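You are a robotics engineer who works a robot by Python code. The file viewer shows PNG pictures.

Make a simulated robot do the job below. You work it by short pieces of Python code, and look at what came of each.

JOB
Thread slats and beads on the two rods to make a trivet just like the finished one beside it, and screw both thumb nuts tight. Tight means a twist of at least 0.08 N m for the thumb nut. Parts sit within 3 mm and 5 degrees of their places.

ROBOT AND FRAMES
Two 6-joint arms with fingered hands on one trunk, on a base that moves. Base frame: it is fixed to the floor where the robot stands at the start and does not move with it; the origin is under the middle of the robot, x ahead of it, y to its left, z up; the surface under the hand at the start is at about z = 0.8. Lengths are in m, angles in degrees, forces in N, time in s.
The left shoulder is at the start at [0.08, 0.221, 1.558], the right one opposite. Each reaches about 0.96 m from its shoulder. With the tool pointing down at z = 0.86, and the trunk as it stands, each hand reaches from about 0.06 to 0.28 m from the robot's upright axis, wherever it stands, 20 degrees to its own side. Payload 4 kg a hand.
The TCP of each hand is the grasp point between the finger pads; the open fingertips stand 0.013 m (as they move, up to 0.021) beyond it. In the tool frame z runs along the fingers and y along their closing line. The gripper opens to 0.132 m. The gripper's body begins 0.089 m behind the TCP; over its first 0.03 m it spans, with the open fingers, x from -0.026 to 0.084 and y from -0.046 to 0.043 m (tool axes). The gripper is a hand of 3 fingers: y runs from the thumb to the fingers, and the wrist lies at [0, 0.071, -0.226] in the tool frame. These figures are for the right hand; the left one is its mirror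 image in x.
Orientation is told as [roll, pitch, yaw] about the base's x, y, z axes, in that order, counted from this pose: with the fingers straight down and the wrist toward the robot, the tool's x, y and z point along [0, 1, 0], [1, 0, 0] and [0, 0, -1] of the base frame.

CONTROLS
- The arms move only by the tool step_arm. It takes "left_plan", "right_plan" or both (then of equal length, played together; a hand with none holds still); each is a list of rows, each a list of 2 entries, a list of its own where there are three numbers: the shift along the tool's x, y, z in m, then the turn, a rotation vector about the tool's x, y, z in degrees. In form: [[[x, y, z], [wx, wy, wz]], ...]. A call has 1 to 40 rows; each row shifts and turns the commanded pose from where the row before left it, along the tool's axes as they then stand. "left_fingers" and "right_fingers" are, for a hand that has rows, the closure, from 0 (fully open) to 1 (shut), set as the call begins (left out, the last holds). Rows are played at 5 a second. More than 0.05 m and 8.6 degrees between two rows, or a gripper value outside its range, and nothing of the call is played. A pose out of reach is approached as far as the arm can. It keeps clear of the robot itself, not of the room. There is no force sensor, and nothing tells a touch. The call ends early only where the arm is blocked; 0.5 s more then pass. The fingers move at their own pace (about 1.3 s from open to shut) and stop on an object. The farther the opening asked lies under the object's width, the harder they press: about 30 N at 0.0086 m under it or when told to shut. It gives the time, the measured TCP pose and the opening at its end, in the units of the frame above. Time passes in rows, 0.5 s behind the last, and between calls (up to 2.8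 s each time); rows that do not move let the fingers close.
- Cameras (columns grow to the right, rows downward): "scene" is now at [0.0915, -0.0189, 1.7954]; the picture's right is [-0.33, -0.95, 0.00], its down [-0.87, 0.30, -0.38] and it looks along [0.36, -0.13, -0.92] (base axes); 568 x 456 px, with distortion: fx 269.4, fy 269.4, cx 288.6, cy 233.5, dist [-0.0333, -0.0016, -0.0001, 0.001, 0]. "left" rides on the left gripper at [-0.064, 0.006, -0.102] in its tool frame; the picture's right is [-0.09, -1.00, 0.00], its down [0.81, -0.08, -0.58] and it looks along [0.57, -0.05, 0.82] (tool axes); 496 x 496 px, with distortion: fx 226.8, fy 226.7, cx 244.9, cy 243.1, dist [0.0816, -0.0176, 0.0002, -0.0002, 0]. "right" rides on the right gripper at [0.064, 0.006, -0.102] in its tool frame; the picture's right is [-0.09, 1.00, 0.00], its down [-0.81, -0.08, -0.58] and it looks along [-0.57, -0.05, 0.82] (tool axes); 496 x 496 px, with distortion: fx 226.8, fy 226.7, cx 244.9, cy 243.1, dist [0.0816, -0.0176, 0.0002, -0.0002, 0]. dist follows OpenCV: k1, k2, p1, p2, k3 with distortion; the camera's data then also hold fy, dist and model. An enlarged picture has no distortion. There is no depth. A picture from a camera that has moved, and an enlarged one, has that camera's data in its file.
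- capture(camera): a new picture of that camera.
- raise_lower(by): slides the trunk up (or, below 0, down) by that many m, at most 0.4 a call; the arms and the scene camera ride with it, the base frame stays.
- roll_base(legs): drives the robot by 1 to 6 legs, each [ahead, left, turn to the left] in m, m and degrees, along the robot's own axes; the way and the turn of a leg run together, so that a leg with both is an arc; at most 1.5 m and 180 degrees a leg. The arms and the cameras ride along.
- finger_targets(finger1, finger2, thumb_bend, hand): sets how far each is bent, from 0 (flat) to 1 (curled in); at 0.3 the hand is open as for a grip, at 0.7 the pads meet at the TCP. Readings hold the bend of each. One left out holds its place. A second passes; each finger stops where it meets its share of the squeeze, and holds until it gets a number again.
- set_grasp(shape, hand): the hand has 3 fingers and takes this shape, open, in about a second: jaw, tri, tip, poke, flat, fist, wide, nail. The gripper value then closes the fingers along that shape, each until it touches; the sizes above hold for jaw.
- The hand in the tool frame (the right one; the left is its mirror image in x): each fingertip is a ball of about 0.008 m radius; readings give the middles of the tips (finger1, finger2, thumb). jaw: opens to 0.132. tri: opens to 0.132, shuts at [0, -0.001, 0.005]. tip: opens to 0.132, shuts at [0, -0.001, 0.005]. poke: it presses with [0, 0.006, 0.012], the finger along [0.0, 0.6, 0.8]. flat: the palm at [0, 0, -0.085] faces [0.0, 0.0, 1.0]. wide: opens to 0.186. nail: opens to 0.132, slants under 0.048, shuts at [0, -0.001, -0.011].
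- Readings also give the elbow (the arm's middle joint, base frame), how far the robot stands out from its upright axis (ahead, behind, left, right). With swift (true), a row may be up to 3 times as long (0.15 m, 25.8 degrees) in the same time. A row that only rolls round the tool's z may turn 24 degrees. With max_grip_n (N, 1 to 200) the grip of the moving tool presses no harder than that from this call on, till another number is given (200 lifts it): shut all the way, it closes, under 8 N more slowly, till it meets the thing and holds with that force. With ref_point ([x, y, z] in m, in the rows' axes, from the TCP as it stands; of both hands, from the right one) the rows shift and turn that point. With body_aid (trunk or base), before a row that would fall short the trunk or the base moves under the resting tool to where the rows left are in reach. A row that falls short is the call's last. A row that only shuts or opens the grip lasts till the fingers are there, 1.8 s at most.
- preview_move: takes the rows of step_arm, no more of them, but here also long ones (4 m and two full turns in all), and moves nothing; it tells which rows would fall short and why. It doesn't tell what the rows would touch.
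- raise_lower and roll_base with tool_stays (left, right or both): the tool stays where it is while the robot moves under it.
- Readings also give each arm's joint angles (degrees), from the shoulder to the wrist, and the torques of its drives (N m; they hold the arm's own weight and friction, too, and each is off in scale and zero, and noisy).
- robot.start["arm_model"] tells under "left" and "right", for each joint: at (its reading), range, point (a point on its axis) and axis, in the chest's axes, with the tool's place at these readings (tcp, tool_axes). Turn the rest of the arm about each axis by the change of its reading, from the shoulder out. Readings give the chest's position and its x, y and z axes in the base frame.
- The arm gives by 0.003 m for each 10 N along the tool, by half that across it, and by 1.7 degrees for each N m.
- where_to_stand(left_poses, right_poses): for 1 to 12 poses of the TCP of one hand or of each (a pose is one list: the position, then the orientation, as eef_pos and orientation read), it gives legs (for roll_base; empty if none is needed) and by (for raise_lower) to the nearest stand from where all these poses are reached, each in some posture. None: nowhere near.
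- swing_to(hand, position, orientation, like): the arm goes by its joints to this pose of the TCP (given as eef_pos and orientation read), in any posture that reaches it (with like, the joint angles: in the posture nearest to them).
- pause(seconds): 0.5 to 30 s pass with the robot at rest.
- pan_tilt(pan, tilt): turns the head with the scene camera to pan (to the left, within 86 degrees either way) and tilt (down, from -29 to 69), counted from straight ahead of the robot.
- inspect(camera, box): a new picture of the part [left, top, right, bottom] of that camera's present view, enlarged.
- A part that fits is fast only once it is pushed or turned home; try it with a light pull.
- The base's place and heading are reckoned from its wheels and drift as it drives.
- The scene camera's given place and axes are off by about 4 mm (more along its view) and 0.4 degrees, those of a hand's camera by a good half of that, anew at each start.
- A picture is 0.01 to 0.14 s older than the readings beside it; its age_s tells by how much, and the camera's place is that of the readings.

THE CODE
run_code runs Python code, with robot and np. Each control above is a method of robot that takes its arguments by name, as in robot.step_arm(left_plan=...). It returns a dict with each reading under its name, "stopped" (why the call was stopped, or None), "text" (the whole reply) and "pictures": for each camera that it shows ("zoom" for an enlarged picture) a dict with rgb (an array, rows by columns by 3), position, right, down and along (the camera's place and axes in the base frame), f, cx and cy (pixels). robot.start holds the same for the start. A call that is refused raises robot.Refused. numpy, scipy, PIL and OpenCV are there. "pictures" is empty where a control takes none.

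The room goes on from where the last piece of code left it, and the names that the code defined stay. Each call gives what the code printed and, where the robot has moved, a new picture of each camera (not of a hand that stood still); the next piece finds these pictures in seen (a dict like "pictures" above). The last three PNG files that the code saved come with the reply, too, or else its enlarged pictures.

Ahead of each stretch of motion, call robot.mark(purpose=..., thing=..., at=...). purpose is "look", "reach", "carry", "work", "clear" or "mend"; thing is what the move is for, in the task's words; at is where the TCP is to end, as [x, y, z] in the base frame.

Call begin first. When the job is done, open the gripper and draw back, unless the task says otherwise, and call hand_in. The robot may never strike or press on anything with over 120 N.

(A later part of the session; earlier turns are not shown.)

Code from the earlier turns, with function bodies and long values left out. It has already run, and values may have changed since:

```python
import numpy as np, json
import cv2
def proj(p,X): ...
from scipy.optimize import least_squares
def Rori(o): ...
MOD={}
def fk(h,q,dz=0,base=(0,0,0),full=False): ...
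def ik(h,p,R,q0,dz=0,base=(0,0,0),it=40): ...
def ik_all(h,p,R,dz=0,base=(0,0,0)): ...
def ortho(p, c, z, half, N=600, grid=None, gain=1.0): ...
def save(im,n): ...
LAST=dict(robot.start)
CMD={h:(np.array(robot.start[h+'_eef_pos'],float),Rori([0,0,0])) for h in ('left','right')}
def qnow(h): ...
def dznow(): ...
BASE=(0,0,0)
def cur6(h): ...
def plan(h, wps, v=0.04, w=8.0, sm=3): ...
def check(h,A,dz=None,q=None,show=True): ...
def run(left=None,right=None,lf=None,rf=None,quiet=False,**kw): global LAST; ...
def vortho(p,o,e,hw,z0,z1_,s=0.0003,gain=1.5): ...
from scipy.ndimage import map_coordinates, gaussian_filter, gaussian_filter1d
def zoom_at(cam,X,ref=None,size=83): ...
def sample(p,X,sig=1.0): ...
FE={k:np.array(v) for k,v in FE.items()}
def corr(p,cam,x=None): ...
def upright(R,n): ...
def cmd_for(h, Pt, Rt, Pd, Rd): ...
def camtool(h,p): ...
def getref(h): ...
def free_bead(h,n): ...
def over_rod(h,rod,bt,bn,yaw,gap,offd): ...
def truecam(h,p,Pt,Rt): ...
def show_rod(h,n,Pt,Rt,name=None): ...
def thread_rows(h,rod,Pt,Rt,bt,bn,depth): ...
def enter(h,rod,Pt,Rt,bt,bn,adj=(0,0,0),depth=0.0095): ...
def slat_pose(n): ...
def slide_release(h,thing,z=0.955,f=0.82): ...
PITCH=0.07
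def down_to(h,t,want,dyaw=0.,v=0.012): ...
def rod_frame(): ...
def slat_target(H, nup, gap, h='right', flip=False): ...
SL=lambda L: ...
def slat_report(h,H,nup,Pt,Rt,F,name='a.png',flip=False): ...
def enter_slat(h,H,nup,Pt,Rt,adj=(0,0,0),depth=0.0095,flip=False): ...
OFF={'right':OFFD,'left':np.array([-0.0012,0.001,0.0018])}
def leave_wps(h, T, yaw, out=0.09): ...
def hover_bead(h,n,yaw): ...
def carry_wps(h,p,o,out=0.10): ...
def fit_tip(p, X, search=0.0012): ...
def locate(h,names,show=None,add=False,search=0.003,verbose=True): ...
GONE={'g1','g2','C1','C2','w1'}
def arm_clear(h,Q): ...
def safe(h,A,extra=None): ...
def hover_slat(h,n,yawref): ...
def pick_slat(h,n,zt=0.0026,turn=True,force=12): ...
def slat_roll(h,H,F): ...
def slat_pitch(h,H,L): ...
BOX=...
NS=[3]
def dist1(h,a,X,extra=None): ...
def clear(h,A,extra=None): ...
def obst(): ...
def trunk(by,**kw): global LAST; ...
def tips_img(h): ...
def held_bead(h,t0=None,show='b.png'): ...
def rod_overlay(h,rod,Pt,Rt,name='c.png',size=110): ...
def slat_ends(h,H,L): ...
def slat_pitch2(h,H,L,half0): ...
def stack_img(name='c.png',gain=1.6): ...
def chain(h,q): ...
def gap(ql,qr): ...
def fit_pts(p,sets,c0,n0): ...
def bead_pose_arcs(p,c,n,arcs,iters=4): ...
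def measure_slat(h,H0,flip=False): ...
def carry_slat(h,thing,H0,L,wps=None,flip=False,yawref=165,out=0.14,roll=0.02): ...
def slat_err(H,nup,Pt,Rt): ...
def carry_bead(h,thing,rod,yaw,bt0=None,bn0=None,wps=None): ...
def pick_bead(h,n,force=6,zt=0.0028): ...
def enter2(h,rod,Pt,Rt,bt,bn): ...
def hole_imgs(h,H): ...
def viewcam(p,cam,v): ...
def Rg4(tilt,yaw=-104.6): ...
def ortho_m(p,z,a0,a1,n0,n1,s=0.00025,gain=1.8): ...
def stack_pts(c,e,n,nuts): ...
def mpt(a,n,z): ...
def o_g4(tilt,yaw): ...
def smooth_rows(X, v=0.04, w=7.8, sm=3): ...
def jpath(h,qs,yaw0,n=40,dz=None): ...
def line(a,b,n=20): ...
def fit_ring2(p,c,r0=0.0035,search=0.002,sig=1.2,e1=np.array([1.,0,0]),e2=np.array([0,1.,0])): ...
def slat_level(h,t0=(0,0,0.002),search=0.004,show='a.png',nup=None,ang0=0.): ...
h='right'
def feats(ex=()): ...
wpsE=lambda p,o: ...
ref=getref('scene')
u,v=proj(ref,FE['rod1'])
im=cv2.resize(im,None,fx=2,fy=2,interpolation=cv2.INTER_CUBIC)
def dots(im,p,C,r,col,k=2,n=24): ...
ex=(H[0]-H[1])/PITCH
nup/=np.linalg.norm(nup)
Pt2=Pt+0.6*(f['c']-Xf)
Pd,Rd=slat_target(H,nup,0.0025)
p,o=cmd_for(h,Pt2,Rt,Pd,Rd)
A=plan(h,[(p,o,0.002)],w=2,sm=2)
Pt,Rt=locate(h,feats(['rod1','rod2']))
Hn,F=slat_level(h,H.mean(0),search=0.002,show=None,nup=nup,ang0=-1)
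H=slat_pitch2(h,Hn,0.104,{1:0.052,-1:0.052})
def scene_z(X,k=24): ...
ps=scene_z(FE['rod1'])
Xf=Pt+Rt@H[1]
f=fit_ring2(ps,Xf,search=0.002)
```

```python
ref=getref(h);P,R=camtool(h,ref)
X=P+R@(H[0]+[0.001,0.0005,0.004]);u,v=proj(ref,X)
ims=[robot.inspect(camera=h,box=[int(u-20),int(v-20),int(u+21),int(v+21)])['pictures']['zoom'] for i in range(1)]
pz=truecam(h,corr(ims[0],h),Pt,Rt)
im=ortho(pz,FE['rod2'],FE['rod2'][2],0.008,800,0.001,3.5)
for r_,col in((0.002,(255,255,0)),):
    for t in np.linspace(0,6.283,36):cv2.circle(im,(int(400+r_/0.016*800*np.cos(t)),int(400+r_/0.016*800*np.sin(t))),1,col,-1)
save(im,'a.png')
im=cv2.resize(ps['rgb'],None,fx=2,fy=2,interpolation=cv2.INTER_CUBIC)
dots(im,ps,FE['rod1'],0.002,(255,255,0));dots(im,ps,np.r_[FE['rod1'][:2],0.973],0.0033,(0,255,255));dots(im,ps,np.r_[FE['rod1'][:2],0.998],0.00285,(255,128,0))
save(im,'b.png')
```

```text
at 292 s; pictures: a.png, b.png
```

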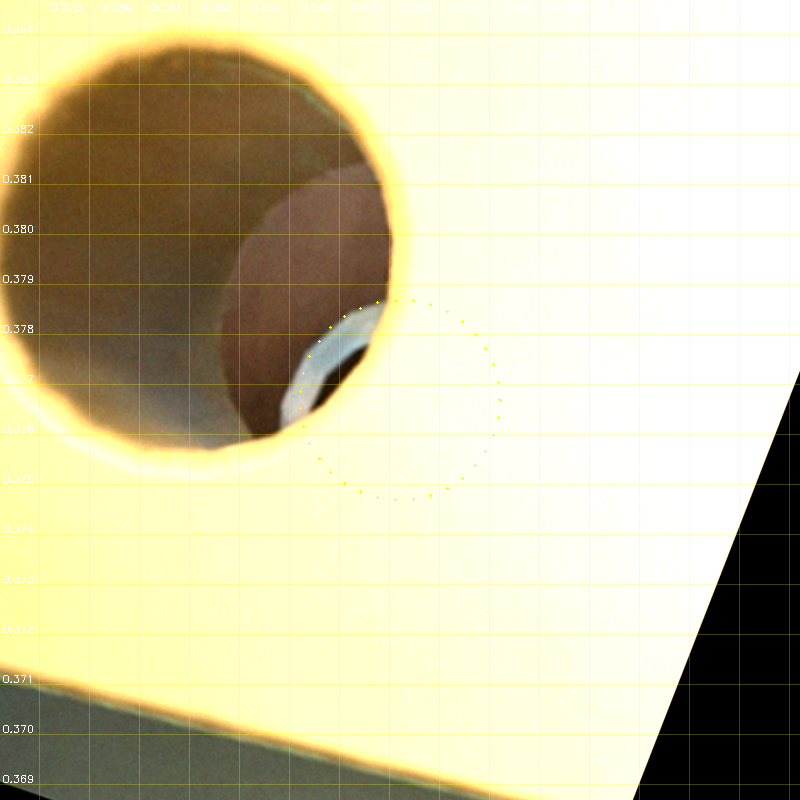

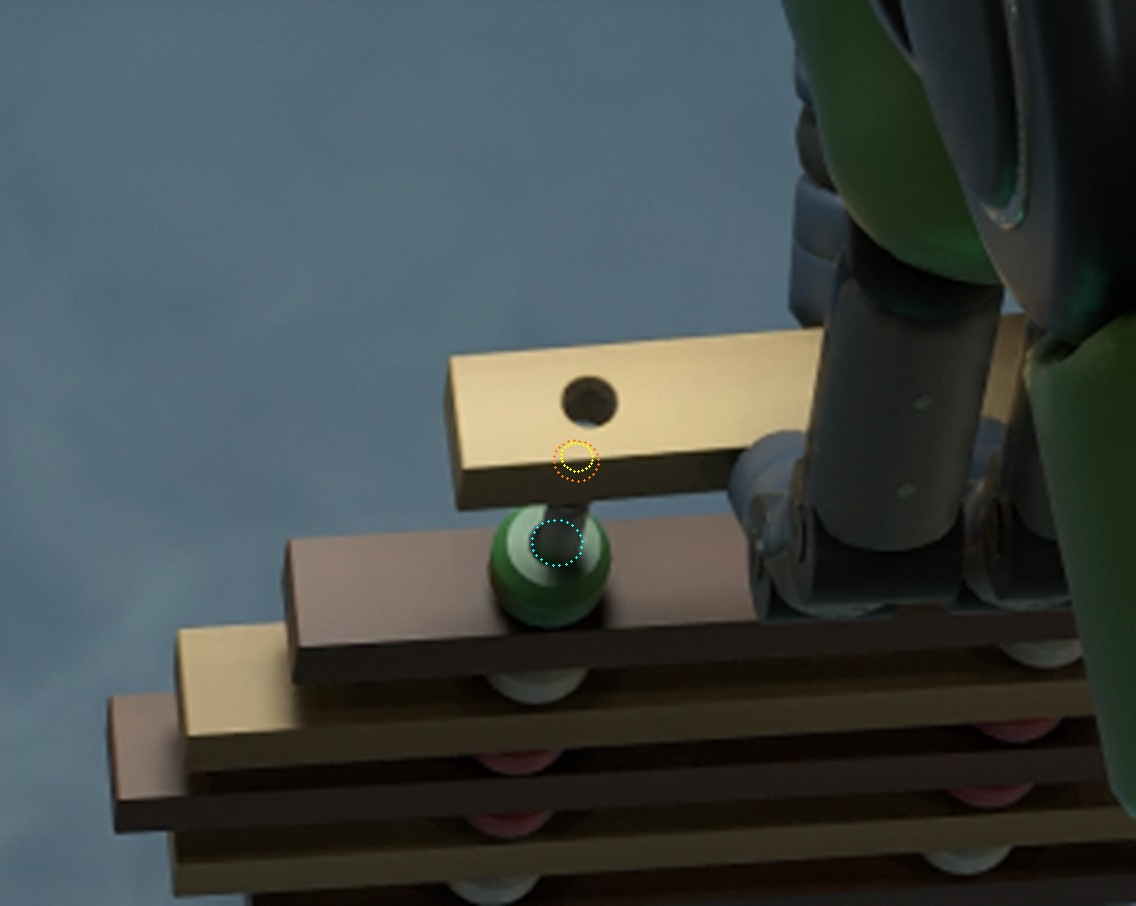

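```python
ex=(H[0]-H[1])/PITCH;nup=nup-ex*(ex@nup);nup/=np.linalg.norm(nup)
Pd,Rd=slat_target(H,nup,0.0018);p,o=cmd_for(h,Pt+[0.0006,0,0],Rt,Pd,Rd);print((p-CMD[h][0])*1000,o,LAST['right_joint torques'])
A=plan(h,[(p,o,0.002)],w=2,sm=2);check(h,A)
r=run(**{h:A});print(LAST['right_joint torques'],LAST['right_fingertips'])
def look_E(H,nup):
    Pt,Rt=locate(h,feats(['rod1','rod2']))
    Hn,F=slat_level(h,H.mean(0),search=0.002,show=None,nup=nup,ang0=-1);H=slat_pitch2(h,Hn,0.104,{1:0.052,-1:0.052})
    ex=(H[0]-H[1])/PITCH;nup=nup-ex*(ex@nup);nup/=np.linalg.norm(nup)
    slat_report(h,H,nup,Pt,Rt,F)
    ps=scene_z(FE['rod1']);Xf=Pt+Rt@H[1];f=fit_ring2(ps,Xf,search=0.002);print('scene minus est',(f['c']-Xf)*1000,f['r'],f['res'])
    pz=truecam(h,F[0]['p'],Pt,Rt);im=ortho(pz,FE['rod2'],FE['rod2'][2],0.006,600,0.001,3.0)
    for t in np.linspace(0,6.283,36):cv2.circle(im,(int(300+0.002/0.012*600*np.cos(t)),int(300+0.002/0.012*600*np.sin(t))),1,(255,0,255),-1)
    save(im,'b.png')
    return Pt,Rt,H,nup
Pt,Rt,H,nup=look_E(H,nup)
```

```text
[-1.4112  0.2801 -0.417 ] [ -1.9708  -2.1507 163.8789] [1.18, 3.42, 0.28, 8.09, 0.11, 0.27, -0.11]
right n 2 maxerr 0.0000 qmin [   5.  -18.  134.   -6.  -78. -169.] qmax [   6.  -18.  134.   -5.  -78. -169.] end [   6.  -18.  134.   -5.  -78. -169.]
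right t 292.5 pos [ 0.3839 -0.2535  1.0167] ori [-1.9, -1.9, 164.0] err mm [-3.1  1.6  1.8] deg [-0.14 -0.22  0.12] w 0.0112 bend [0.67, 0.66, 0.66] dz -0.062
[0.18, 3.24, -0.01, 8.1, 0.18, 0.4, 0.0] [[0.0117, 0.0127, 0.005], [-0.0116, 0.0142, 0.0062], [-0.0003, -0.0151, 0.0045]]
true-cmd mm [-3.85  0.93  1.38] deg [-0.31 -0.02  0.14] W [0. 0. 0.] cost 0.0 used [] bad []
holes in tool mm [34.38 -0.98  1.15] [-35.56   0.64   3.45] ang -1.33 r [3.525 3.494] res [0.02, 0.02]
ends {1: 0.05187999999999997, -1: 0.051799999999999916} {1: 0.052, -1: 0.052} holes [[34.33, -1.0, 1.31], [-35.63, 0.63, 3.52]] pitch deg -1.80
rod2 hole bottom minus tip mm [-2.04 -1.14  2.32]
rod1 hole bottom minus tip mm [-1.97 -1.09  2.22]
scene minus est [1.4543 0.0809 0.    ] 0.003513494073532176 0.03444837926089164
at 293 s; pictures: scene, a.png, b.png
```

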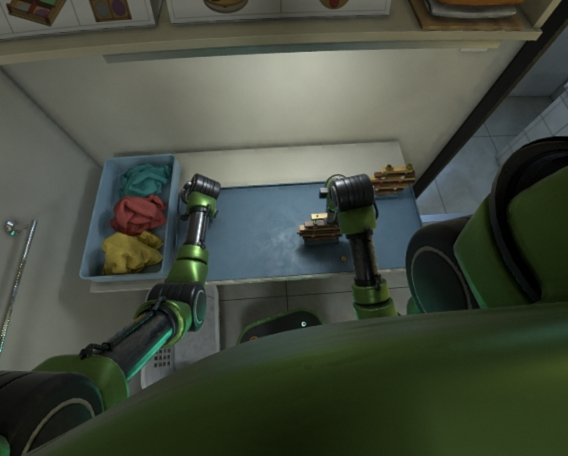

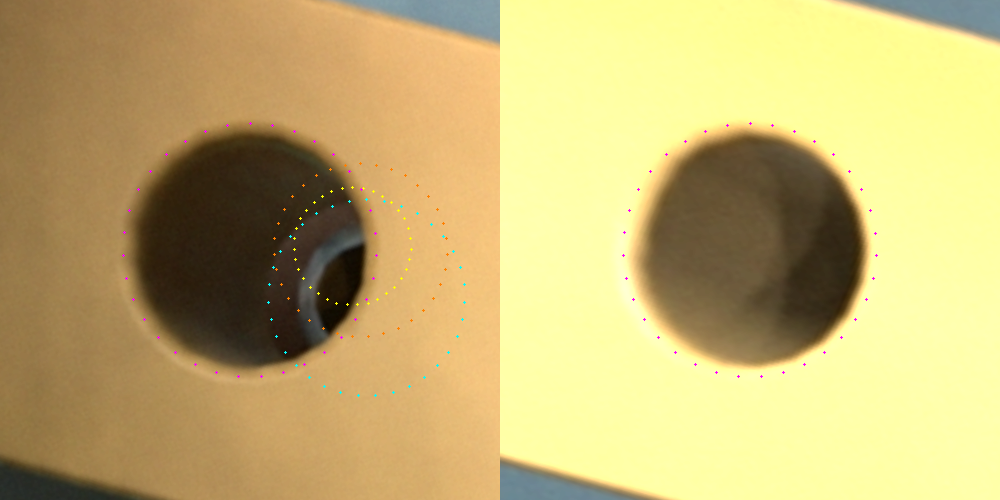

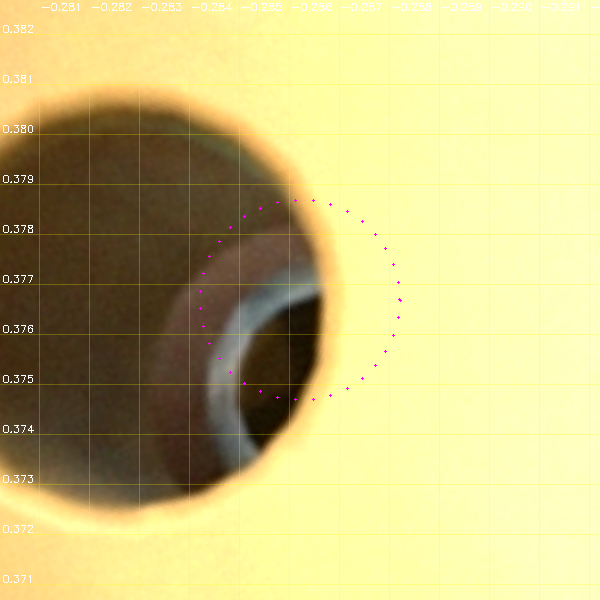

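```python
c=cur6(h);A=plan(h,[(c[:3]+[0.0002,0.0002,-0.0115],None,0.004)],w=2,sm=2);check(h,A)
r=run(**{h:A});print(LAST[h+'_joint torques'],LAST['right_fingertips'])
hole_imgs(h,H)
ps=scene_z(FE['rod1']);save(cv2.resize(ps['rgb'],None,fx=1.5,fy=1.5,interpolation=cv2.INTER_CUBIC),'b.png')
```

```text
right n 4 maxerr 0.0000 qmin [   6.  -18.  132.   -5.  -78. -169.] qmax [   6.  -18.  133.   -5.  -76. -169.] end [   6.  -18.  132.   -5.  -76. -169.]
right t 293.7 pos [ 0.3836 -0.254   1.007 ] ori [-1.9, -1.9, 164.0] err mm [-3.6  0.9  3.6] deg [-0.14 -0.22  0.12] w 0.0112 bend [0.67, 0.66, 0.66] dz -0.062
[-0.35, 3.43, 0.16, 8.05, 0.03, 0.35, -0.06] [[0.0117, 0.0127, 0.005], [-0.0116, 0.0142, 0.0062], [-0.0003, -0.0151, 0.0045]]
at 294 s; pictures: scene, right, a.png, b.png
```

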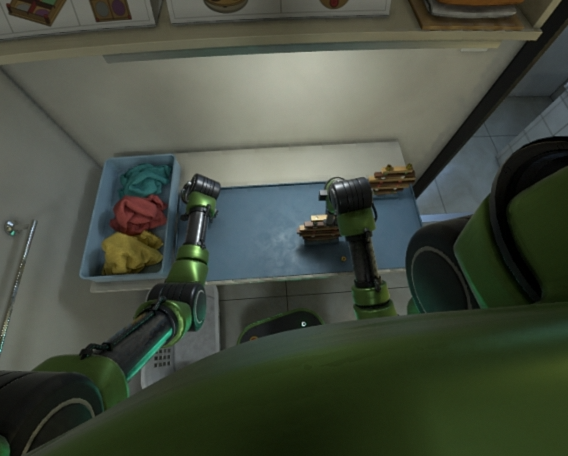

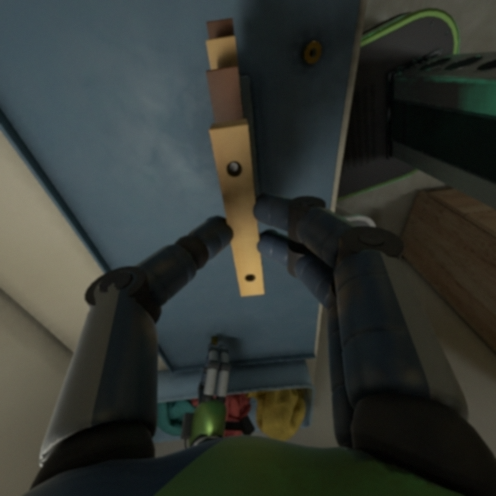

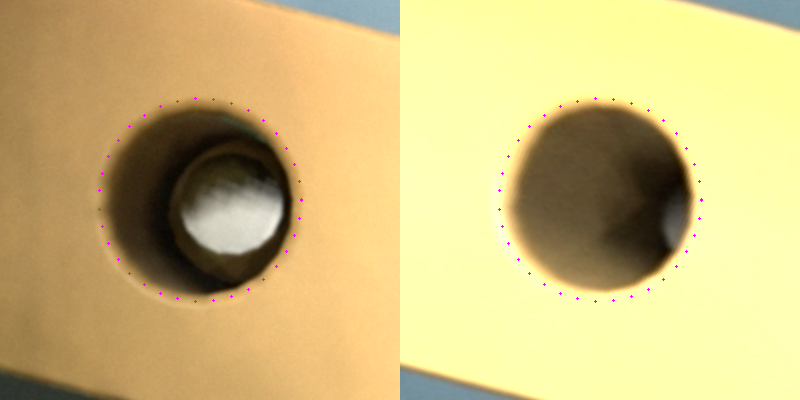

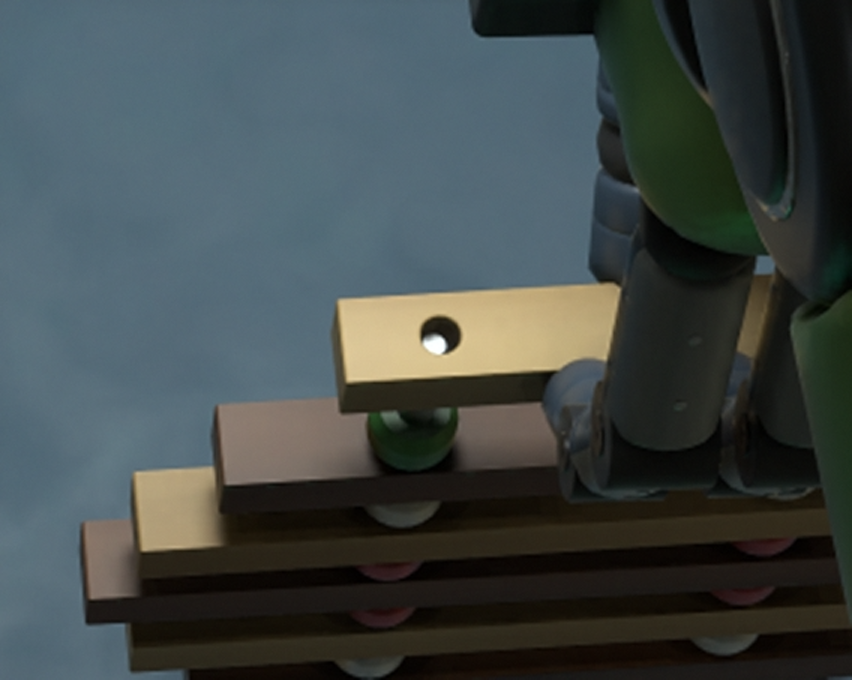

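```python
c=cur6(h);print(c)
r=run(**{h:plan(h,[([c[0]+0.0003,c[1],c[2]-0.0182],None,0.012)],sm=2)});print(LAST[h+'_joint torques'])
robot.mark(purpose='clear',thing='short light slat',at=[c[0],c[1],1.03])
r=run(**{h:np.array([cur6(h)]),'rf':0.82});NS[0]=7
stack_img('a.png')
```

```text
[  0.3872  -0.2549   1.0034  -1.9708  -2.1507 163.8789]
right t 294.9 pos [ 0.3849 -0.254   0.9876] ori [-1.9, -1.9, 164.0] err mm [-2.6  0.9  2.4] deg [-0.14 -0.22  0.12] w 0.0113 bend [0.67, 0.66, 0.66] dz -0.062
[0.3, 3.54, -0.06, 7.77, 0.02, 0.39, -0.18]
right t 296.1 pos [ 0.3854 -0.2547  0.9872] ori [-1.9, -1.9, 164.0] err mm [-2.1  0.2  2. ] deg [-0.14 -0.22  0.12] w 0.0239 bend [0.63, 0.63, 0.63] dz -0.062
at 296 s; pictures: scene, right, a.png
```

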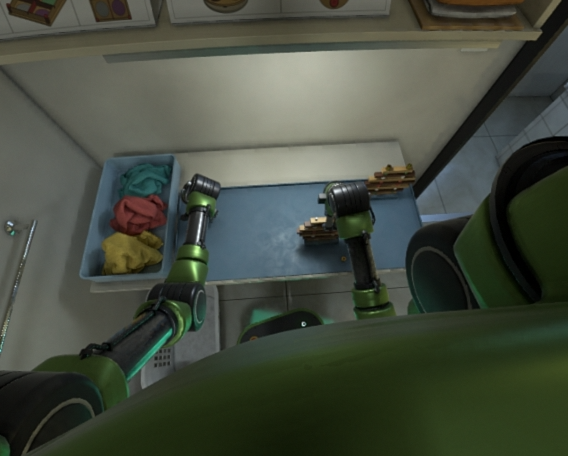

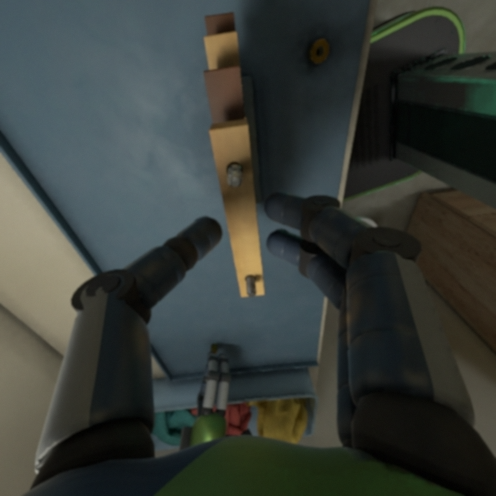

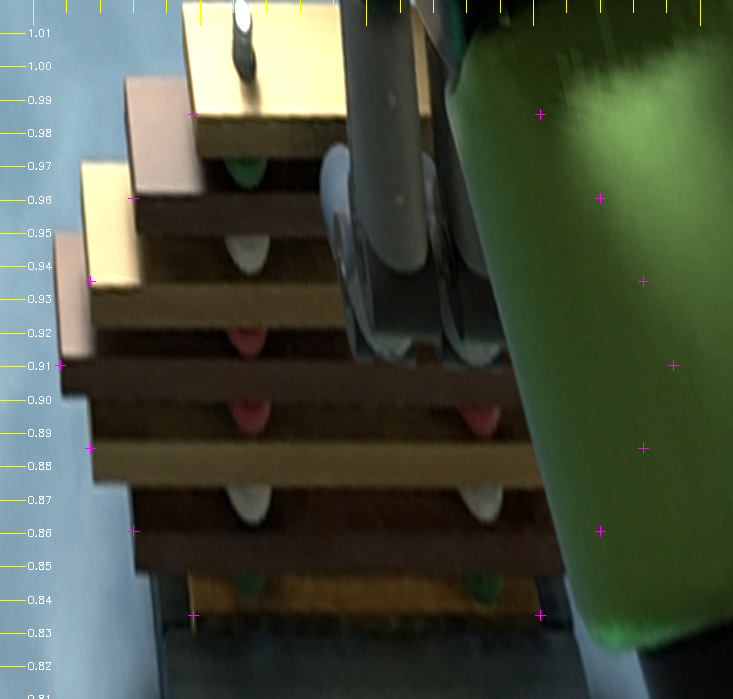

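```python
Pt,Rt=locate(h,feats(),show=None)
ref=getref(h);P,R=camtool(h,ref);T=[]
for rod in('rod2','rod1'):
    X=P+R@Rt.T@(FE[rod]-[0,0,0.007]-Pt);u,v=proj(ref,X)
    p=truecam(h,robot.inspect(camera=h,box=[int(u-22),int(v-22),int(u+22),int(v+22)])['pictures']['zoom'],Pt,Rt)
    T.append(np.clip(p['rgb']*1.4,0,255).astype('u1'))
    if rod=='rod1':p1=p
X=P+R@Rt.T@(FE['n2']-Pt);u,v=proj(ref,X)
pn=truecam(h,robot.inspect(camera=h,box=[int(u-30),int(v-30),int(u+30),int(v+30)])['pictures']['zoom'],Pt,Rt)
T.append(ortho(pn,FE['n2'],0.8245,0.015,496,0.005,2.5))
save(np.hstack(T),'a.png')
d=FE['rod1']-p1['position'];e=np.array([d[1],-d[0]]);e/=np.linalg.norm(e)
save(vortho(p1,FE['rod1'][:2]-0.0028*d[:2]/np.linalg.norm(d[:2]),e,0.008,0.98,1.005,s=0.00003,gain=1.5),'b.png')
```

```text
rod1 seen minus map mm [-0.11  0.4 ] r 1.989 res 0.02 n 72
  rod2 seen minus map mm [-0.31  0.21] r 1.987 res 0.01 n 72
true-cmd mm [-2.37  1.45  2.56] deg [-0.16 -0.12  0.29] W [ 0.3 -0.2 -0.2] cost 2.1 used ['rod1', 'rod2'] bad []
at 296 s; pictures: a.png, b.png
```

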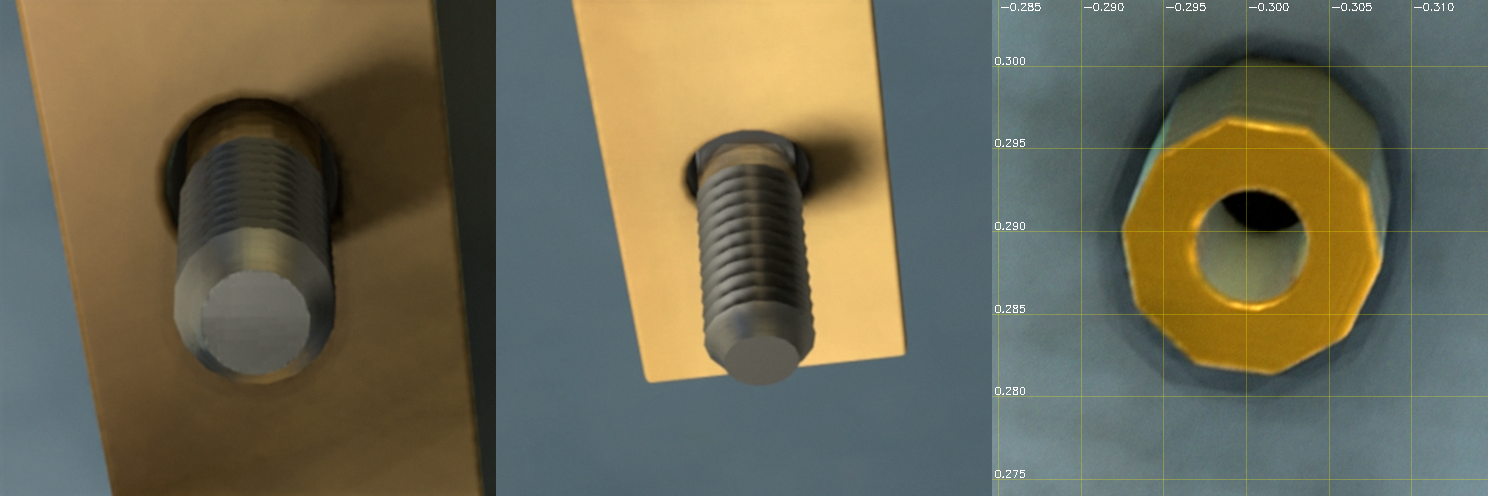

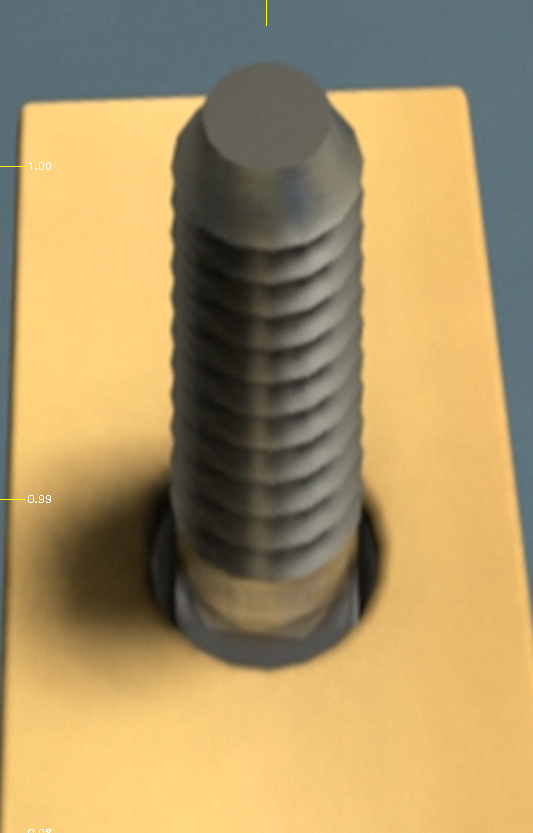

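```python
print(qnow('right'),qnow('left'),dznow())
for hh in('left','right'):print([j['range'] for j in robot.start['arm_model'][hh]['joints']] if 'joints' in robot.start['arm_model'][hh] else robot.start['arm_model'][hh])
```

```text
[   5.3  -19.9  130.7   -5.4  -72.9 -168.8] [ -17.5   18.6   64.7  -38.   -67.2 -107.5] -0.06150000000000011
{'at': [0.0, 38.81, 0.0, 37.13, 0.0, -115.81, 0.0], 'range': [[-107.0, 107.0], [-66.0, 124.0], [0.0, 0.0], [2.0, 147.0], [-164.0, 164.0], [-115.0, 115.0], [-172.0, 172.0]], 'point': [[0.074, 0.2208, 0.104], [0.0744, 0.2208, 0.0004], [0.1452, 0.2208, -0.087], [0.34, 0.2208, -0.2671], [0.4371, 0.2208, -0.3301], [0.663, 0.2208, -0.3858], [0.6183, 0.2208, -0.4397]], 'axis': [[-0.0036, 0.0, 1.0], [0.0, -1.0, 0.0], [0.0, 0.0, 0.0], [0.0, -1.0, 0.0], [-0.9709, 0.0, 0.2394], [-0.0001, -1.0, -0.0001], [0.6382, -0.0001, 0.7699]], 'slides': [False, False, False, False, False, False, False], 'tcp': [0.5936, 0.2208, -0.6118], 'tool_axes': [[0.0001, 1.0, 0.0], [1.0, -0.0001, 0.0059], [0.0059, 0.0, -1.0]]}
{'at': [0.0, 38.76, 0.0, 37.31, 0.0, -115.94, 0.0], 'range': [[-107.0, 107.0], [-66.0, 124.0], [0.0, 0.0], [2.0, 147.0], [-164.0, 164.0], [-115.0, 115.0], [-172.0, 172.0]], 'point': [[0.074, -0.2208, 0.104], [0.0744, -0.2208, 0.0004], [0.1452, -0.2208, -0.0871], [0.3398, -0.2208, -0.2673], [0.4371, -0.2208, -0.3301], [0.663, -0.2209, -0.3852], [0.6183, -0.2209, -0.4391]], 'axis': [[0.0036, 0.0, -1.0], [-0.0001, -1.0, 0.0], [0.0, 0.0, 0.0], [-0.0001, -1.0, 0.0], [0.9715, -0.0001, -0.2371], [0.0, -1.0, 0.0001], [-0.6382, 0.0, -0.7699]], 'slides': [False, False, False, False, False, False, False], 'tcp': [0.5937, -0.2209, -0.6113], 'tool_axes': [[0.0, 1.0, -0.0001], [1.0, 0.0, 0.006], [0.006, -0.0001, -1.0]]}
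at 296 s; pictures: none, as the robot has not moved
```

```python
def sweep(h,p,y0,q0,dz,step=4):
    q,e=ik(h,p,Rori([0,0,y0]),q0,dz,BASE)
    if e>1e-3:return None
    out={y0:q}
    for s in(1,-1):
        qq=q.copy();y=y0
        while abs(y-y0)<400:
            q2,e=ik(h,p,Rori([0,0,y+s*step]),qq,dz,BASE)
            lim=MOD[h]['rng'];m=np.minimum(q2-lim[:,0],lim[:,1]-q2).min()
            if e>2e-4 or m<2 or np.abs(q2-qq).max()>15:break
            y+=s*step;qq=q2;out[y]=q2
    ys=sorted(out);return ys,np.array([out[y] for y in ys])
for hh,q0,y0 in(('right',qnow('right'),160),('left',np.array([-45,-5,115,40,-60,-165.]),-195)):
  for rod in('rod2','rod1'):
    for dz in(-0.25,-0.2,-0.15,-0.1,-0.06,-0.02,0.02,0.06,0.1):
        p=np.r_[FE[rod][:2],1.005]
        sols=ik_all(hh,p,Rori([0,0,y0]),dz,BASE)
        res=[]
        for q in sols:
            s=sweep(hh,p,y0,q,dz)
            if s:res.append((s[0][0],s[0][-1],'q5 %d..%d q6 %d..%d q4 %d..%d'%(s[1][:,3].min(),s[1][:,3].max(),s[1][:,4].min(),s[1][:,4].max(),s[1][:,2].min(),s[1][:,2].max())))
        print(hh,rod,dz,res)
```

```text
right rod2 -0.25 []
right rod2 -0.2 []
right rod2 -0.15 []
right rod2 -0.1 [(96, 160, 'q5 -43..-6 q6 -111..-80 q4 130..138')]
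right rod2 -0.06 [(88, 160, 'q5 -43..-6 q6 -110..-73 q4 124..133')]
right rod2 -0.02 [(76, 160, 'q5 -42..-7 q6 -112..-65 q4 117..127')]
right rod2 0.02 [(68, 160, 'q5 -40..-7 q6 -112..-59 q4 109..121')]
right rod2 0.06 [(60, 160, 'q5 -40..-8 q6 -111..-52 q4 102..114')]
right rod2 0.1 [(48, 160, 'q5 -40..-8 q6 -112..-46 q4 93..107')]
right rod1 -0.25 []
right rod1 -0.2 [(160, 160, 'q5 -17..-17 q6 -105..-105 q4 146..146'), (160, 160, 'q5 162..162 q6 105..105 q4 146..146')]
right rod1 -0.15 [(120, 168, 'q5 -41..-10 q6 -111..-92 q4 136..142'), (120, 160, 'q5 138..163 q6 94..111 q4 136..142')]
right rod1 -0.1 [(108, 168, 'q5 -43..-10 q6 -111..-82 q4 129..136'), (108, 160, 'q5 136..163 q6 84..111 q4 129..136')]
right rod1 -0.06 [(100, 172, 'q5 -43..-7 q6 -110..-73 q4 123..131'), (100, 160, 'q5 136..163 q6 76..110 q4 123..131')]
right rod1 -0.02 [(92, 172, 'q5 -42..-7 q6 -110..-66 q4 116..126'), (92, 160, 'q5 137..162 q6 70..110 q4 116..125')]
right rod1 0.02 [(80, 172, 'q5 -40..-8 q6 -112..-59 q4 108..120'), (80, 160, 'q5 139..161 q6 63..112 q4 108..119')]
right rod1 0.06 [(72, 172, 'q5 -40..-8 q6 -112..-53 q4 100..113'), (72, 160, 'q5 139..160 q6 57..112 q4 100..112')]
right rod1 0.1 [(60, 172, 'q5 -40..-9 q6 -112..-46 q4 91..106'), (60, 160, 'q5 139..158 q6 51..112 q4 91..105')]
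left rod2 -0.25 [(-227, -167, 'q5 -42..-9 q6 -112..-94 q4 86..99'), (-211, -167, 'q5 137..159 q6 97..112 q4 86..97')]
left rod2 -0.2 [(-227, -159, 'q5 -43..-9 q6 -111..-88 q4 81..96'), (-211, -159, 'q5 136..159 q6 91..111 q4 81..94')]
left rod2 -0.15 [(-227, -147, 'q5 -43..-9 q6 -112..-81 q4 73..93'), (-211, -147, 'q5 136..159 q6 84..112 q4 73..91')]
left rod2 -0.1 [(-227, -139, 'q5 -41..-9 q6 -111..-74 q4 65..88'), (-211, -139, 'q5 138..159 q6 77..111 q4 65..86')]
left rod2 -0.06 [(-231, -127, 'q5 -40..-6 q6 -111..-67 q4 54..84'), (-215, -127, 'q5 139..161 q6 70..111 q4 54..82')]
left rod2 -0.02 [(-231, -83, 'q5 -40..-7 q6 -112..-61 q4 12..79'), (-215, -91, 'q5 139..160 q6 64..112 q4 23..77')]
left rod2 0.02 [(-231, -115, 'q5 -40..-7 q6 -99..-54 q4 20..72'), (-215, -115, 'q5 139..159 q6 58..99 q4 20..70')]
left rod2 0.06 [(-231, -139, 'q5 -40..-8 q6 -84..-47 q4 23..64'), (-219, -139, 'q5 139..160 q6 50..84 q4 23..63')]
left rod2 0.1 [(-231, -159, 'q5 -43..-9 q6 -68..-40 q4 17..55'), (-223, -159, 'q5 136..161 q6 41..68 q4 17..54')]
left rod1 -0.25 [(-219, -171, 'q5 -40..-11 q6 -112..-99 q4 100..109'), (-207, -171, 'q5 139..160 q6 101..112 q4 100..107')]
left rod1 -0.2 [(-219, -159, 'q5 -43..-11 q6 -112..-92 q4 94..106'), (-207, -159, 'q5 136..160 q6 94..112 q4 94..105')]
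left rod1 -0.15 [(-223, -151, 'q5 -43..-8 q6 -112..-84 q4 89..103'), (-207, -151, 'q5 136..160 q6 88..112 q4 89..102')]
left rod1 -0.1 [(-223, -143, 'q5 -42..-8 q6 -111..-77 q4 81..99'), (-207, -143, 'q5 137..160 q6 81..111 q4 81..97')]
left rod1 -0.06 [(-223, -131, 'q5 -41..-8 q6 -112..-71 q4 73..94'), (-207, -131, 'q5 138..159 q6 75..112 q4 73..93')]
left rod1 -0.02 [(-223, -123, 'q5 -40..-9 q6 -111..-65 q4 64..89'), (-211, -123, 'q5 139..161 q6 67..111 q4 64..88')]
left rod1 0.02 [(-223, -107, 'q5 -40..-9 q6 -112..-58 q4 50..83'), (-211, -107, 'q5 139..160 q6 61..112 q4 50..82')]
left rod1 0.06 [(-227, -71, 'q5 -40..-6 q6 -106..-51 q4 15..76'), (-211, -87, 'q5 139..161 q6 55..106 q4 27..75')]
left rod1 0.1 [(-227, -115, 'q5 -41..-7 q6 -90..-44 q4 21..68'), (-215, -115, 'q5 138..160 q6 47..90 q4 21..67')]
at 296 s; pictures: none, as the robot has not moved
```

```python
RN=0.0079
def poly_edges(p,c,n,ph,R,dr=0.0005,sig=1.3,e1=None):
    e1=np.cross([0,1.,0],n);e1/=np.linalg.norm(e1);e2=np.cross(n,e1);out=[];idx=[]
    a=R*np.cos(np.pi/10);b=R*np.sin(np.pi/10);rr=a+np.arange(-dr,dr+1e-9,0.00001)
    for k in range(10):
        t=ph+(k+.5)*np.pi/5;U=np.cos(t)*e1+np.sin(t)*e2;V=np.cross(n,U)
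        for s in np.linspace(-0.7,0.7,9):
            I=sample(p,c+s*b*V+rr[:,None]*U,sig);g=np.linalg.norm(gaussian_filter1d(I,7,axis=0,order=1,mode='nearest'),axis=1);j=g.argmax()
            if 5<j<len(rr)-6 and g[j]>0.08:out.append(c+s*b*V+rr[j]*U);idx.append(k)
    return np.array(out),np.array(idx)
def nut_fit(p,X,n0=np.array([0,0,1.]),search=0.004,R=None,fixz=False,tilt=True,rh=0.0036):
    R=R or RN;f=fit_ring2(p,X,r0=rh,search=search);c=f['c'];o=p['position'];n=n0.copy()
    best=[]
    for k in (np.linspace(0.95,1.05,21) if not fixz else [1.]):
      for ph in np.radians(np.arange(0,36,2)):
        t=ph+(np.arange(10)+.5)*np.pi/5;U=np.c_[np.cos(t),np.sin(t),0*t];V=np.c_[-np.sin(t),np.cos(t),0*t];s=np.linspace(-0.002,0.002,5)
        Y=lambda a:c+a*U[:,None,:]+s[None,:,None]*V[:,None,:]
        a=k*R*np.cos(np.pi/10);d=np.linalg.norm(sample(p,Y(a+0.00025),1.2)-sample(p,Y(a-0.00025),1.2),axis=-1);best.append((np.log(d+2).mean(),k,ph))
    _,k,ph=max(best);c=o+(c-o)/k
    for it in range(3):
        E,idx=poly_edges(p,c,n,ph,R,dr=0.0005 if it<2 else 0.0003);D=E-o
        def res(x):
            nn=n+np.r_[x[3:5],0]*tilt;nn/=np.linalg.norm(nn);cc=c+x[:3]*[1,1,0 if fixz else 1];RR=R+x[6]*fixz
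            e1=np.cross([0,1.,0],nn);e1/=np.linalg.norm(e1);e2=np.cross(nn,e1);t=ph+x[5]+(idx+.5)*np.pi/5;U=np.cos(t)[:,None]*e1+np.sin(t)[:,None]*e2
            Y=o+D*(((cc-o)@nn)/(D@nn))[:,None]
            return np.r_[(((Y-cc)*U).sum(1)-RR*np.cos(np.pi/10))/0.00005,(nn-n0)[:2]/0.08,x[6]/0.01,x[2]/0.05]
        s=least_squares(res,np.zeros(7),loss='cauchy',x_scale=[1e-3]*3+[.02]*3+[1e-4])
        x=s.x;n=n+np.r_[x[3:5],0]*tilt;n/=np.linalg.norm(n);c=c+x[:3]*[1,1,0 if fixz else 1];ph+=x[5];R=R+x[6]*fixz
    return dict(c=c,n=n,ph=ph,R=R,res=float(np.median(np.abs(s.fun[:len(E)]))*0.05),N=len(E),p=p,E=E,hole=f)
def nut_show(f,name='a.png',gain=2.0,extra=[]):
    p=f['p'];k=2;im=cv2.resize(np.clip(p['rgb']*gain,0,255).astype('u1'),None,fx=k,fy=k,interpolation=cv2.INTER_CUBIC)
    n=f['n'];e1=np.cross([0,1.,0],n);e1/=np.linalg.norm(e1);e2=np.cross(n,e1)
    def pt(X,col,r=1):u=(proj(p,X)+.5)*k;cv2.circle(im,(int(u[0]),int(u[1])),r,col,-1)
    for j in range(10):
        t=f['ph']+j*np.pi/5;U=np.cos(t)*e1+np.sin(t)*e2;pt(f['c']+f['R']*U,(255,0,255),3);pt(f['c']+f['R']*U-HN*n,(0,255,255),2)
    for t in np.linspace(0,6.283,30):pt(f['c']+0.0035*(np.cos(t)*e1+np.sin(t)*e2),(255,0,255));pt(f['c']+0.0034*(np.cos(t)*e1+np.sin(t)*e2)-HN*n,(0,255,255))
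    for X in f['E']:pt(X,(0,255,0))
    for X,col in extra:pt(X,col)
    if name:save(im,name)
    return im
HN=0.017
hl='left';ref=getref(hl);P,R=camtool(hl,ref);X=np.array([0.5988,0.1195,0.8245])
p=corr(zoom_at(hl,X,ref,size=60),hl);f=nut_fit(p,X,fixz=True,tilt=False);print(f['c'],f['R'],f['res'],f['N'],np.degrees(f['ph']),f['hole']['c'],f['hole']['r'],'tool',R.T@(f['c']-P));nut_show(f)
f2=nut_fit(pn,FE['n2'],fixz=True,tilt=False);print(f2['c'],f2['R'],f2['res'],f2['N'],np.degrees(f2['ph']),f2['hole']['c'],f2['hole']['r']);nut_show(f2,'b.png')
```

```text
[0.5983 0.1194 0.8245] 0.007861109125634487 0.03603812896827698 90 33.21256651430367 [0.5984 0.1193 0.8245] 0.003639418517657924 tool [0.0002 0.0032 0.0246]
[ 0.2891 -0.3003  0.8245] 0.007966894629863037 0.022337872514703164 90 10.080170344957837 [ 0.2891 -0.3003  0.8245] 0.003397328571502061
at 296 s; pictures: a.png, b.png
```

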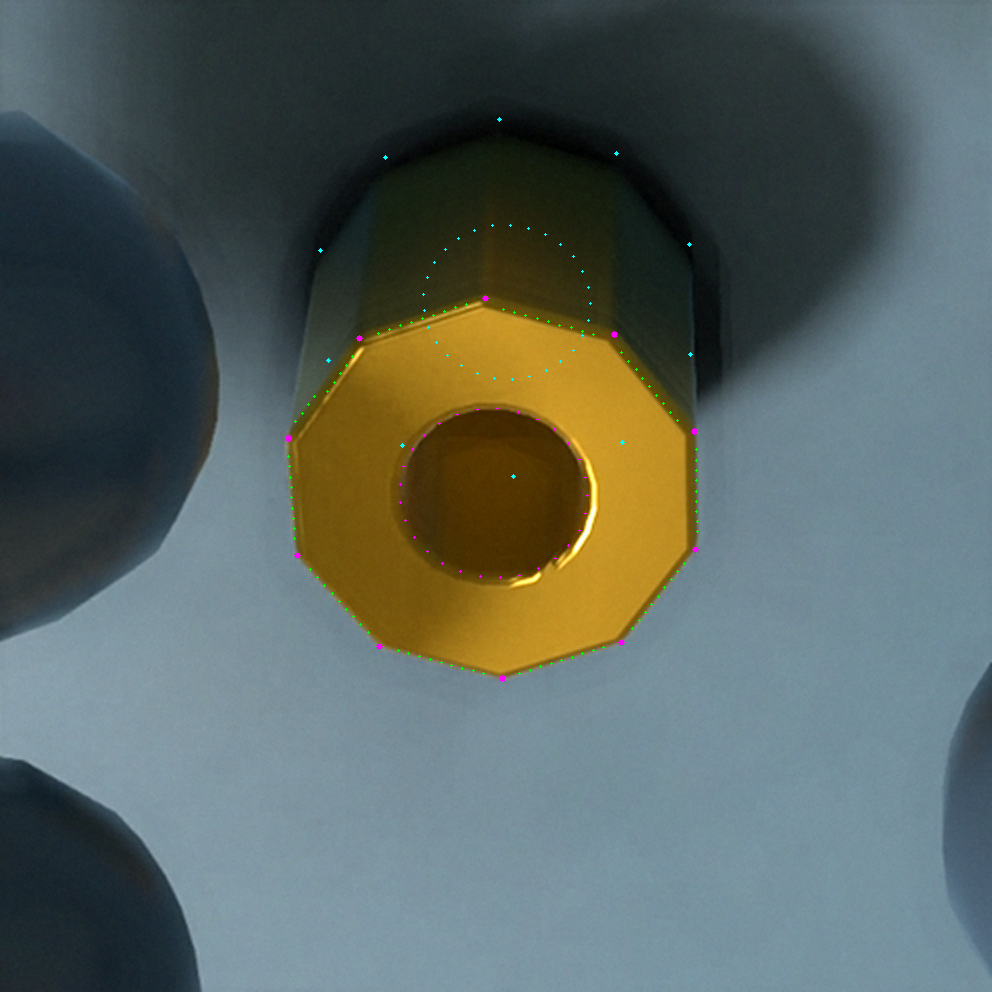

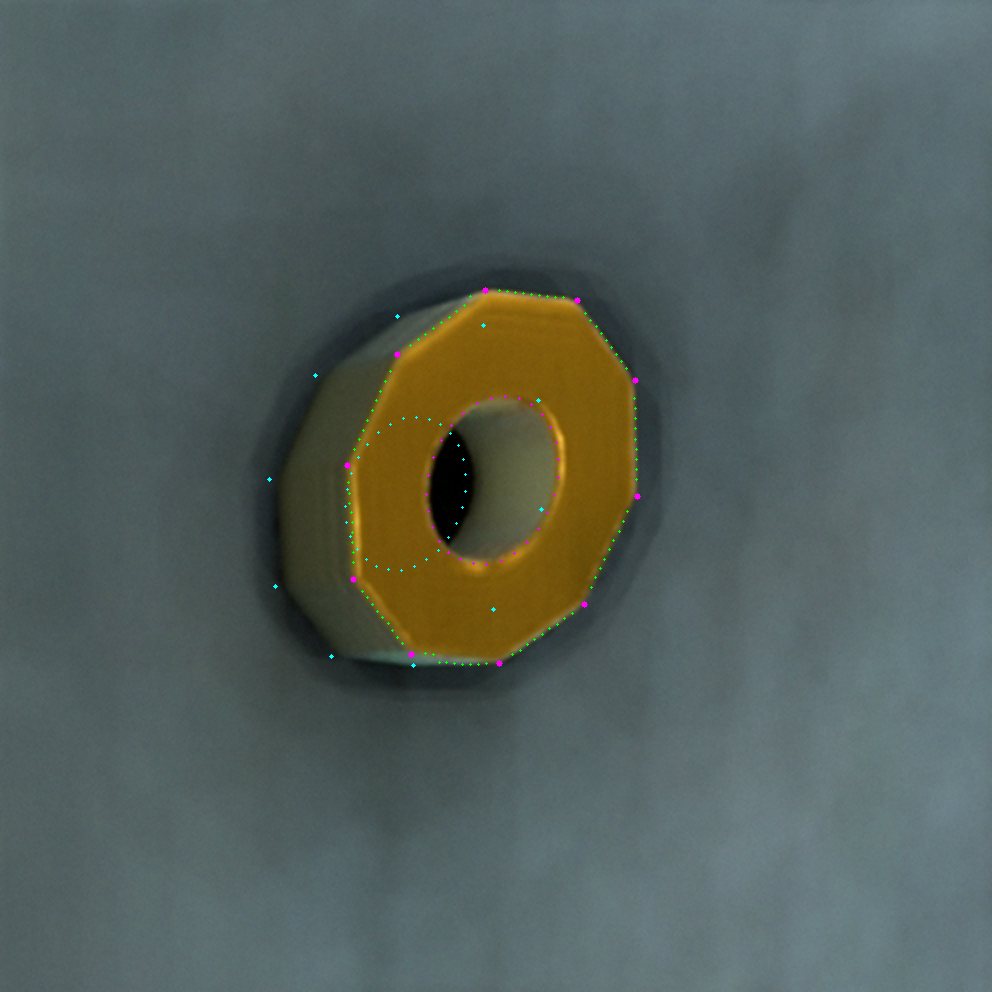

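```python
RN=0.00795;HN=0.016
FE['n2']=np.array([0.2892,-0.3004,0.8235]);GONE.add('n2')
print(BOX)
O=obst()
for yaw in(45,60,75,90,105,120,135,150,165):
    a=np.r_[0.2892,-0.3004,0.823,0,0,yaw];q,e=ik('right',a[:3],Rori(a[3:]),[5,0,110,-25,-80,-yaw],dznow(),BASE)
    _,_,pts,_=fk('right',q,dznow(),BASE,True);aa,b=pts[2],pts[4];X=np.vstack([O['stack'],O['rod1'],O['rod2']]);t=np.clip((X-aa)@(b-aa)/((b-aa)@(b-aa)),0,1);d=np.linalg.norm(X-aa-t[:,None]*(b-aa),axis=1).min()-0.065
    print(yaw,q.round(),round(e,4),{n:round(1000*dist1('right',a,X)) for n,X in O.items()},'forearm',round(d*1000))
```

```text
[((-0.021, 0.021), (0.0, 0.035), (-0.012, 0.0145)), ((-0.01, 0.01), (-0.035, 0.0), (-0.012, 0.0145)), ((-0.025, 0.025), (0.0, 0.064), (-0.089, -0.012)), ((-0.013, 0.013), (-0.064, 0.0), (-0.089, -0.012)), ((-0.028, 0.028), (-0.047, 0.047), (-0.138, -0.083)), ((0.028, 0.086), (-0.016, 0.028), (-0.14, -0.085)), ((-0.031, 0.031), (-0.035, 0.06), (-0.175, -0.138)), ((-0.045, 0.045), (-0.005, 0.11), (-0.27, -0.175))]
45 [   6.  -17.  100.  -32. -108.  -55.] 0.0 {'rod1': 22, 'rod2': 7, 'model': 228, 'stack': 9, 'basket': 499} forearm 7
60 [   4.  -19.  102.  -36. -100.  -65.] 0.0 {'rod1': 14, 'rod2': 24, 'model': 230, 'stack': 13, 'basket': 499} forearm 19
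75 [  3. -22. 104. -39. -91. -75.] 0.0 {'rod1': 35, 'rod2': 36, 'model': 222, 'stack': 30, 'basket': 506} forearm 32
90 [  2. -25. 106. -40. -82. -86.] 0.0 {'rod1': 60, 'rod2': 42, 'model': 214, 'stack': 33, 'basket': 499} forearm 46
105 [  3. -27. 107. -40. -71. -97.] 0.0 {'rod1': 78, 'rod2': 43, 'model': 205, 'stack': 26, 'basket': 499} forearm 60
120 [   6.  -30.  109.  -38.  -59. -112.] 0.0 {'rod1': 87, 'rod2': 46, 'model': 200, 'stack': 20, 'basket': 506} forearm 73
135 [  10.  -32.  110.  -30.  -47. -131.] 0.0 {'rod1': 88, 'rod2': 44, 'model': 198, 'stack': 11, 'basket': 521} forearm 83
150 [  16.  -33.  110.  -14.  -39. -159.] 0.0 {'rod1': 91, 'rod2': 35, 'model': 198, 'stack': 8, 'basket': 543} forearm 90
165 [  24.  -32.  111.    9.  -39. -172.] 0.0825 {'rod1': 85, 'rod2': 29, 'model': 199, 'stack': 5, 'basket': 569} forearm 91
at 296 s; pictures: none, as the robot has not moved
```

```python
h='right';c=cur6(h);p=np.r_[FE['n2'][:2],0.8485]-OFF[h]
A=plan(h,[([c[0],c[1],1.012],None,0.012),([c[0]-0.02,c[1]-0.008,1.03],[0,0,158],0.025),([0.30,-0.300,1.0],[0,0,128]),([p[0]-0.004,p[1],0.92],[0,0,104]),(p+[0,0,0.02],100),(p,100,0.012)])
safe(h,A)
ref=getref('left');P,R=camtool('left',ref);f=nut_fit(corr(zoom_at('left',[0.5983,0.1194,0.8235],ref,size=60),'left'),np.array([0.5983,0.1194,0.8235]),tilt=False);t1=R.T@(f['c']-P);print(f['c'],t1,np.degrees(f['ph']))
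```

```text
right n 16 maxerr 0.0000 qmin [   3.  -31.  111.  -40.  -82. -169.] qmax [  6. -18. 139.  -5. -73. -96.] end [  3. -27. 111. -40. -77. -96.]
 clearance rod1 [9, 9, 11, 13, 18, 32, 48, 65, 81, 93, 98, 95, 91, 85, 75, 73, 72]
 clearance rod2 [5, 5, 7, 7, 7, 6, 3, 11, 34, 50, 56, 58, 58, 55, 50, 46, 45]
 clearance stack [0, 0, 0, 4, 16, 23, 17, 13, 20, 33, 39, 42, 42, 38, 32, 32, 32]
[0.5989 0.1189 0.8231] [0.0009 0.0032 0.026 ] 33.20611135680719
at 296 s; pictures: 1099_zoom.png
```

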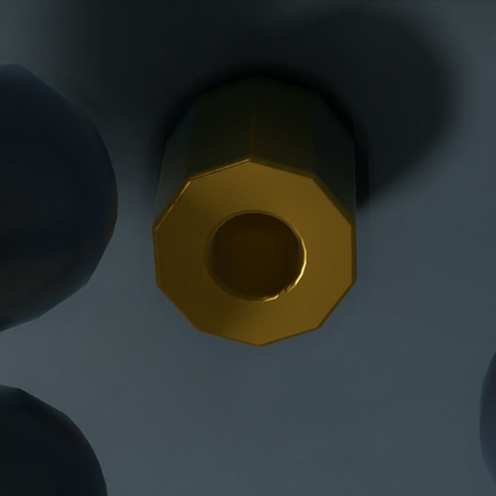

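```python
A=plan(h,[([c[0],c[1],1.014],None,0.013),([c[0]-0.015,c[1]-0.004,1.032],[0,0,160],0.025),([0.335,-0.280,1.03],[0,0,144]),([0.295,-0.300,0.99],[0,0,124]),([p[0]-0.004,p[1],0.92],[0,0,104]),(p+[0,0,0.02],100),(p,100,0.012)])
safe(h,A)
B=down_to('left',t1,(0,0.0024,-0.0002),6.0);safe('left',B)
B=np.vstack([np.repeat(cur6('left')[None],len(A)-len(B),0),B])
robot.mark(purpose='reach',thing='thumb nuts',at=[0.2892,-0.3004,0.8232])
r=run(left=B,right=A)
def see_nut(h,t0,search=0.004,tilt=True,show='a.png',size=64,n0=None):
    ref=getref(h);P,R=camtool(h,ref);X=P+R@np.array(t0)
    f=nut_fit(corr(zoom_at(h,X,ref,size=size),h),X,search=search,tilt=tilt,**({} if n0 is None else dict(n0=R@n0)))
    t=R.T@(f['c']-P);n=R.T@f['n'];yw=np.degrees(np.arctan2(R[1,1],R[0,1]))
    f['rel']=(np.degrees(f['ph'])+18-yw+18)%36-18
    print(h,'nut top in tool mm',(t*1000).round(2),'n',n.round(3),'world',f['c'].round(4),'flat minus yaw %.1f'%f['rel'],'res %.3f N %d'%(f['res'],f['N']))
    if show:nut_show(f,show)
    return t,n,f
tl,nl,fl=see_nut('left',(0,0.0024,0),tilt=False)
tr,nr,fr=see_nut('right',(0,0,0.025),search=0.006,tilt=False,show='b.png')
```

```text
right n 16 maxerr 0.0000 qmin [   3.  -31.  111.  -40.  -82. -169.] qmax [  6. -18. 140.  -5. -73. -96.] end [  3. -27. 111. -40. -77. -96.]
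 clearance rod1 [9, 9, 12, 13, 18, 32, 49, 64, 80, 91, 99, 96, 91, 85, 75, 73, 72]
 clearance rod2 [5, 5, 7, 7, 8, 13, 11, 13, 31, 48, 57, 59, 58, 55, 50, 46, 45]
 clearance stack [0, 0, 0, 6, 19, 29, 27, 20, 21, 34, 40, 43, 43, 38, 32, 32, 32]
left n 5 maxerr 0.0000 qmin [ -18.   20.   54.  -41.  -67. -105.] qmax [-18.  22.  61. -39. -66. -97.] end [-18.  22.  54. -41. -66. -97.]
left t 300.1 pos [0.6006 0.1213 0.8229] ori [0.0, -0.2, -129.2] err mm [-0.1  0.8  3.1] deg [-0.16  0.13 -0.2 ] w 0.0243 bend [0.63, 0.63, 0.63] dz -0.062
right t 300.1 pos [ 0.288  -0.2996  0.8487] ori [0.0, 0.0, 99.9] err mm [-2.5  1.4  1.8] deg [ 0.   0.  -0.1] w 0.0239 bend [0.63, 0.63, 0.63] dz -0.062
left nut top in tool mm [0.49 2.72 2.13] n [-0.002  0.002 -1.   ] world [0.5989 0.1184 0.8202] flat minus yaw 0.7 res 0.038 N 90
right nut top in tool mm [-4.5  -1.06 30.4 ] n [ 0.002  0.001 -1.   ] world [ 0.2925 -0.2995  0.8184] flat minus yaw 0.1 res 0.010 N 90
at 300 s; pictures: scene, right, left, a.png, b.png
```

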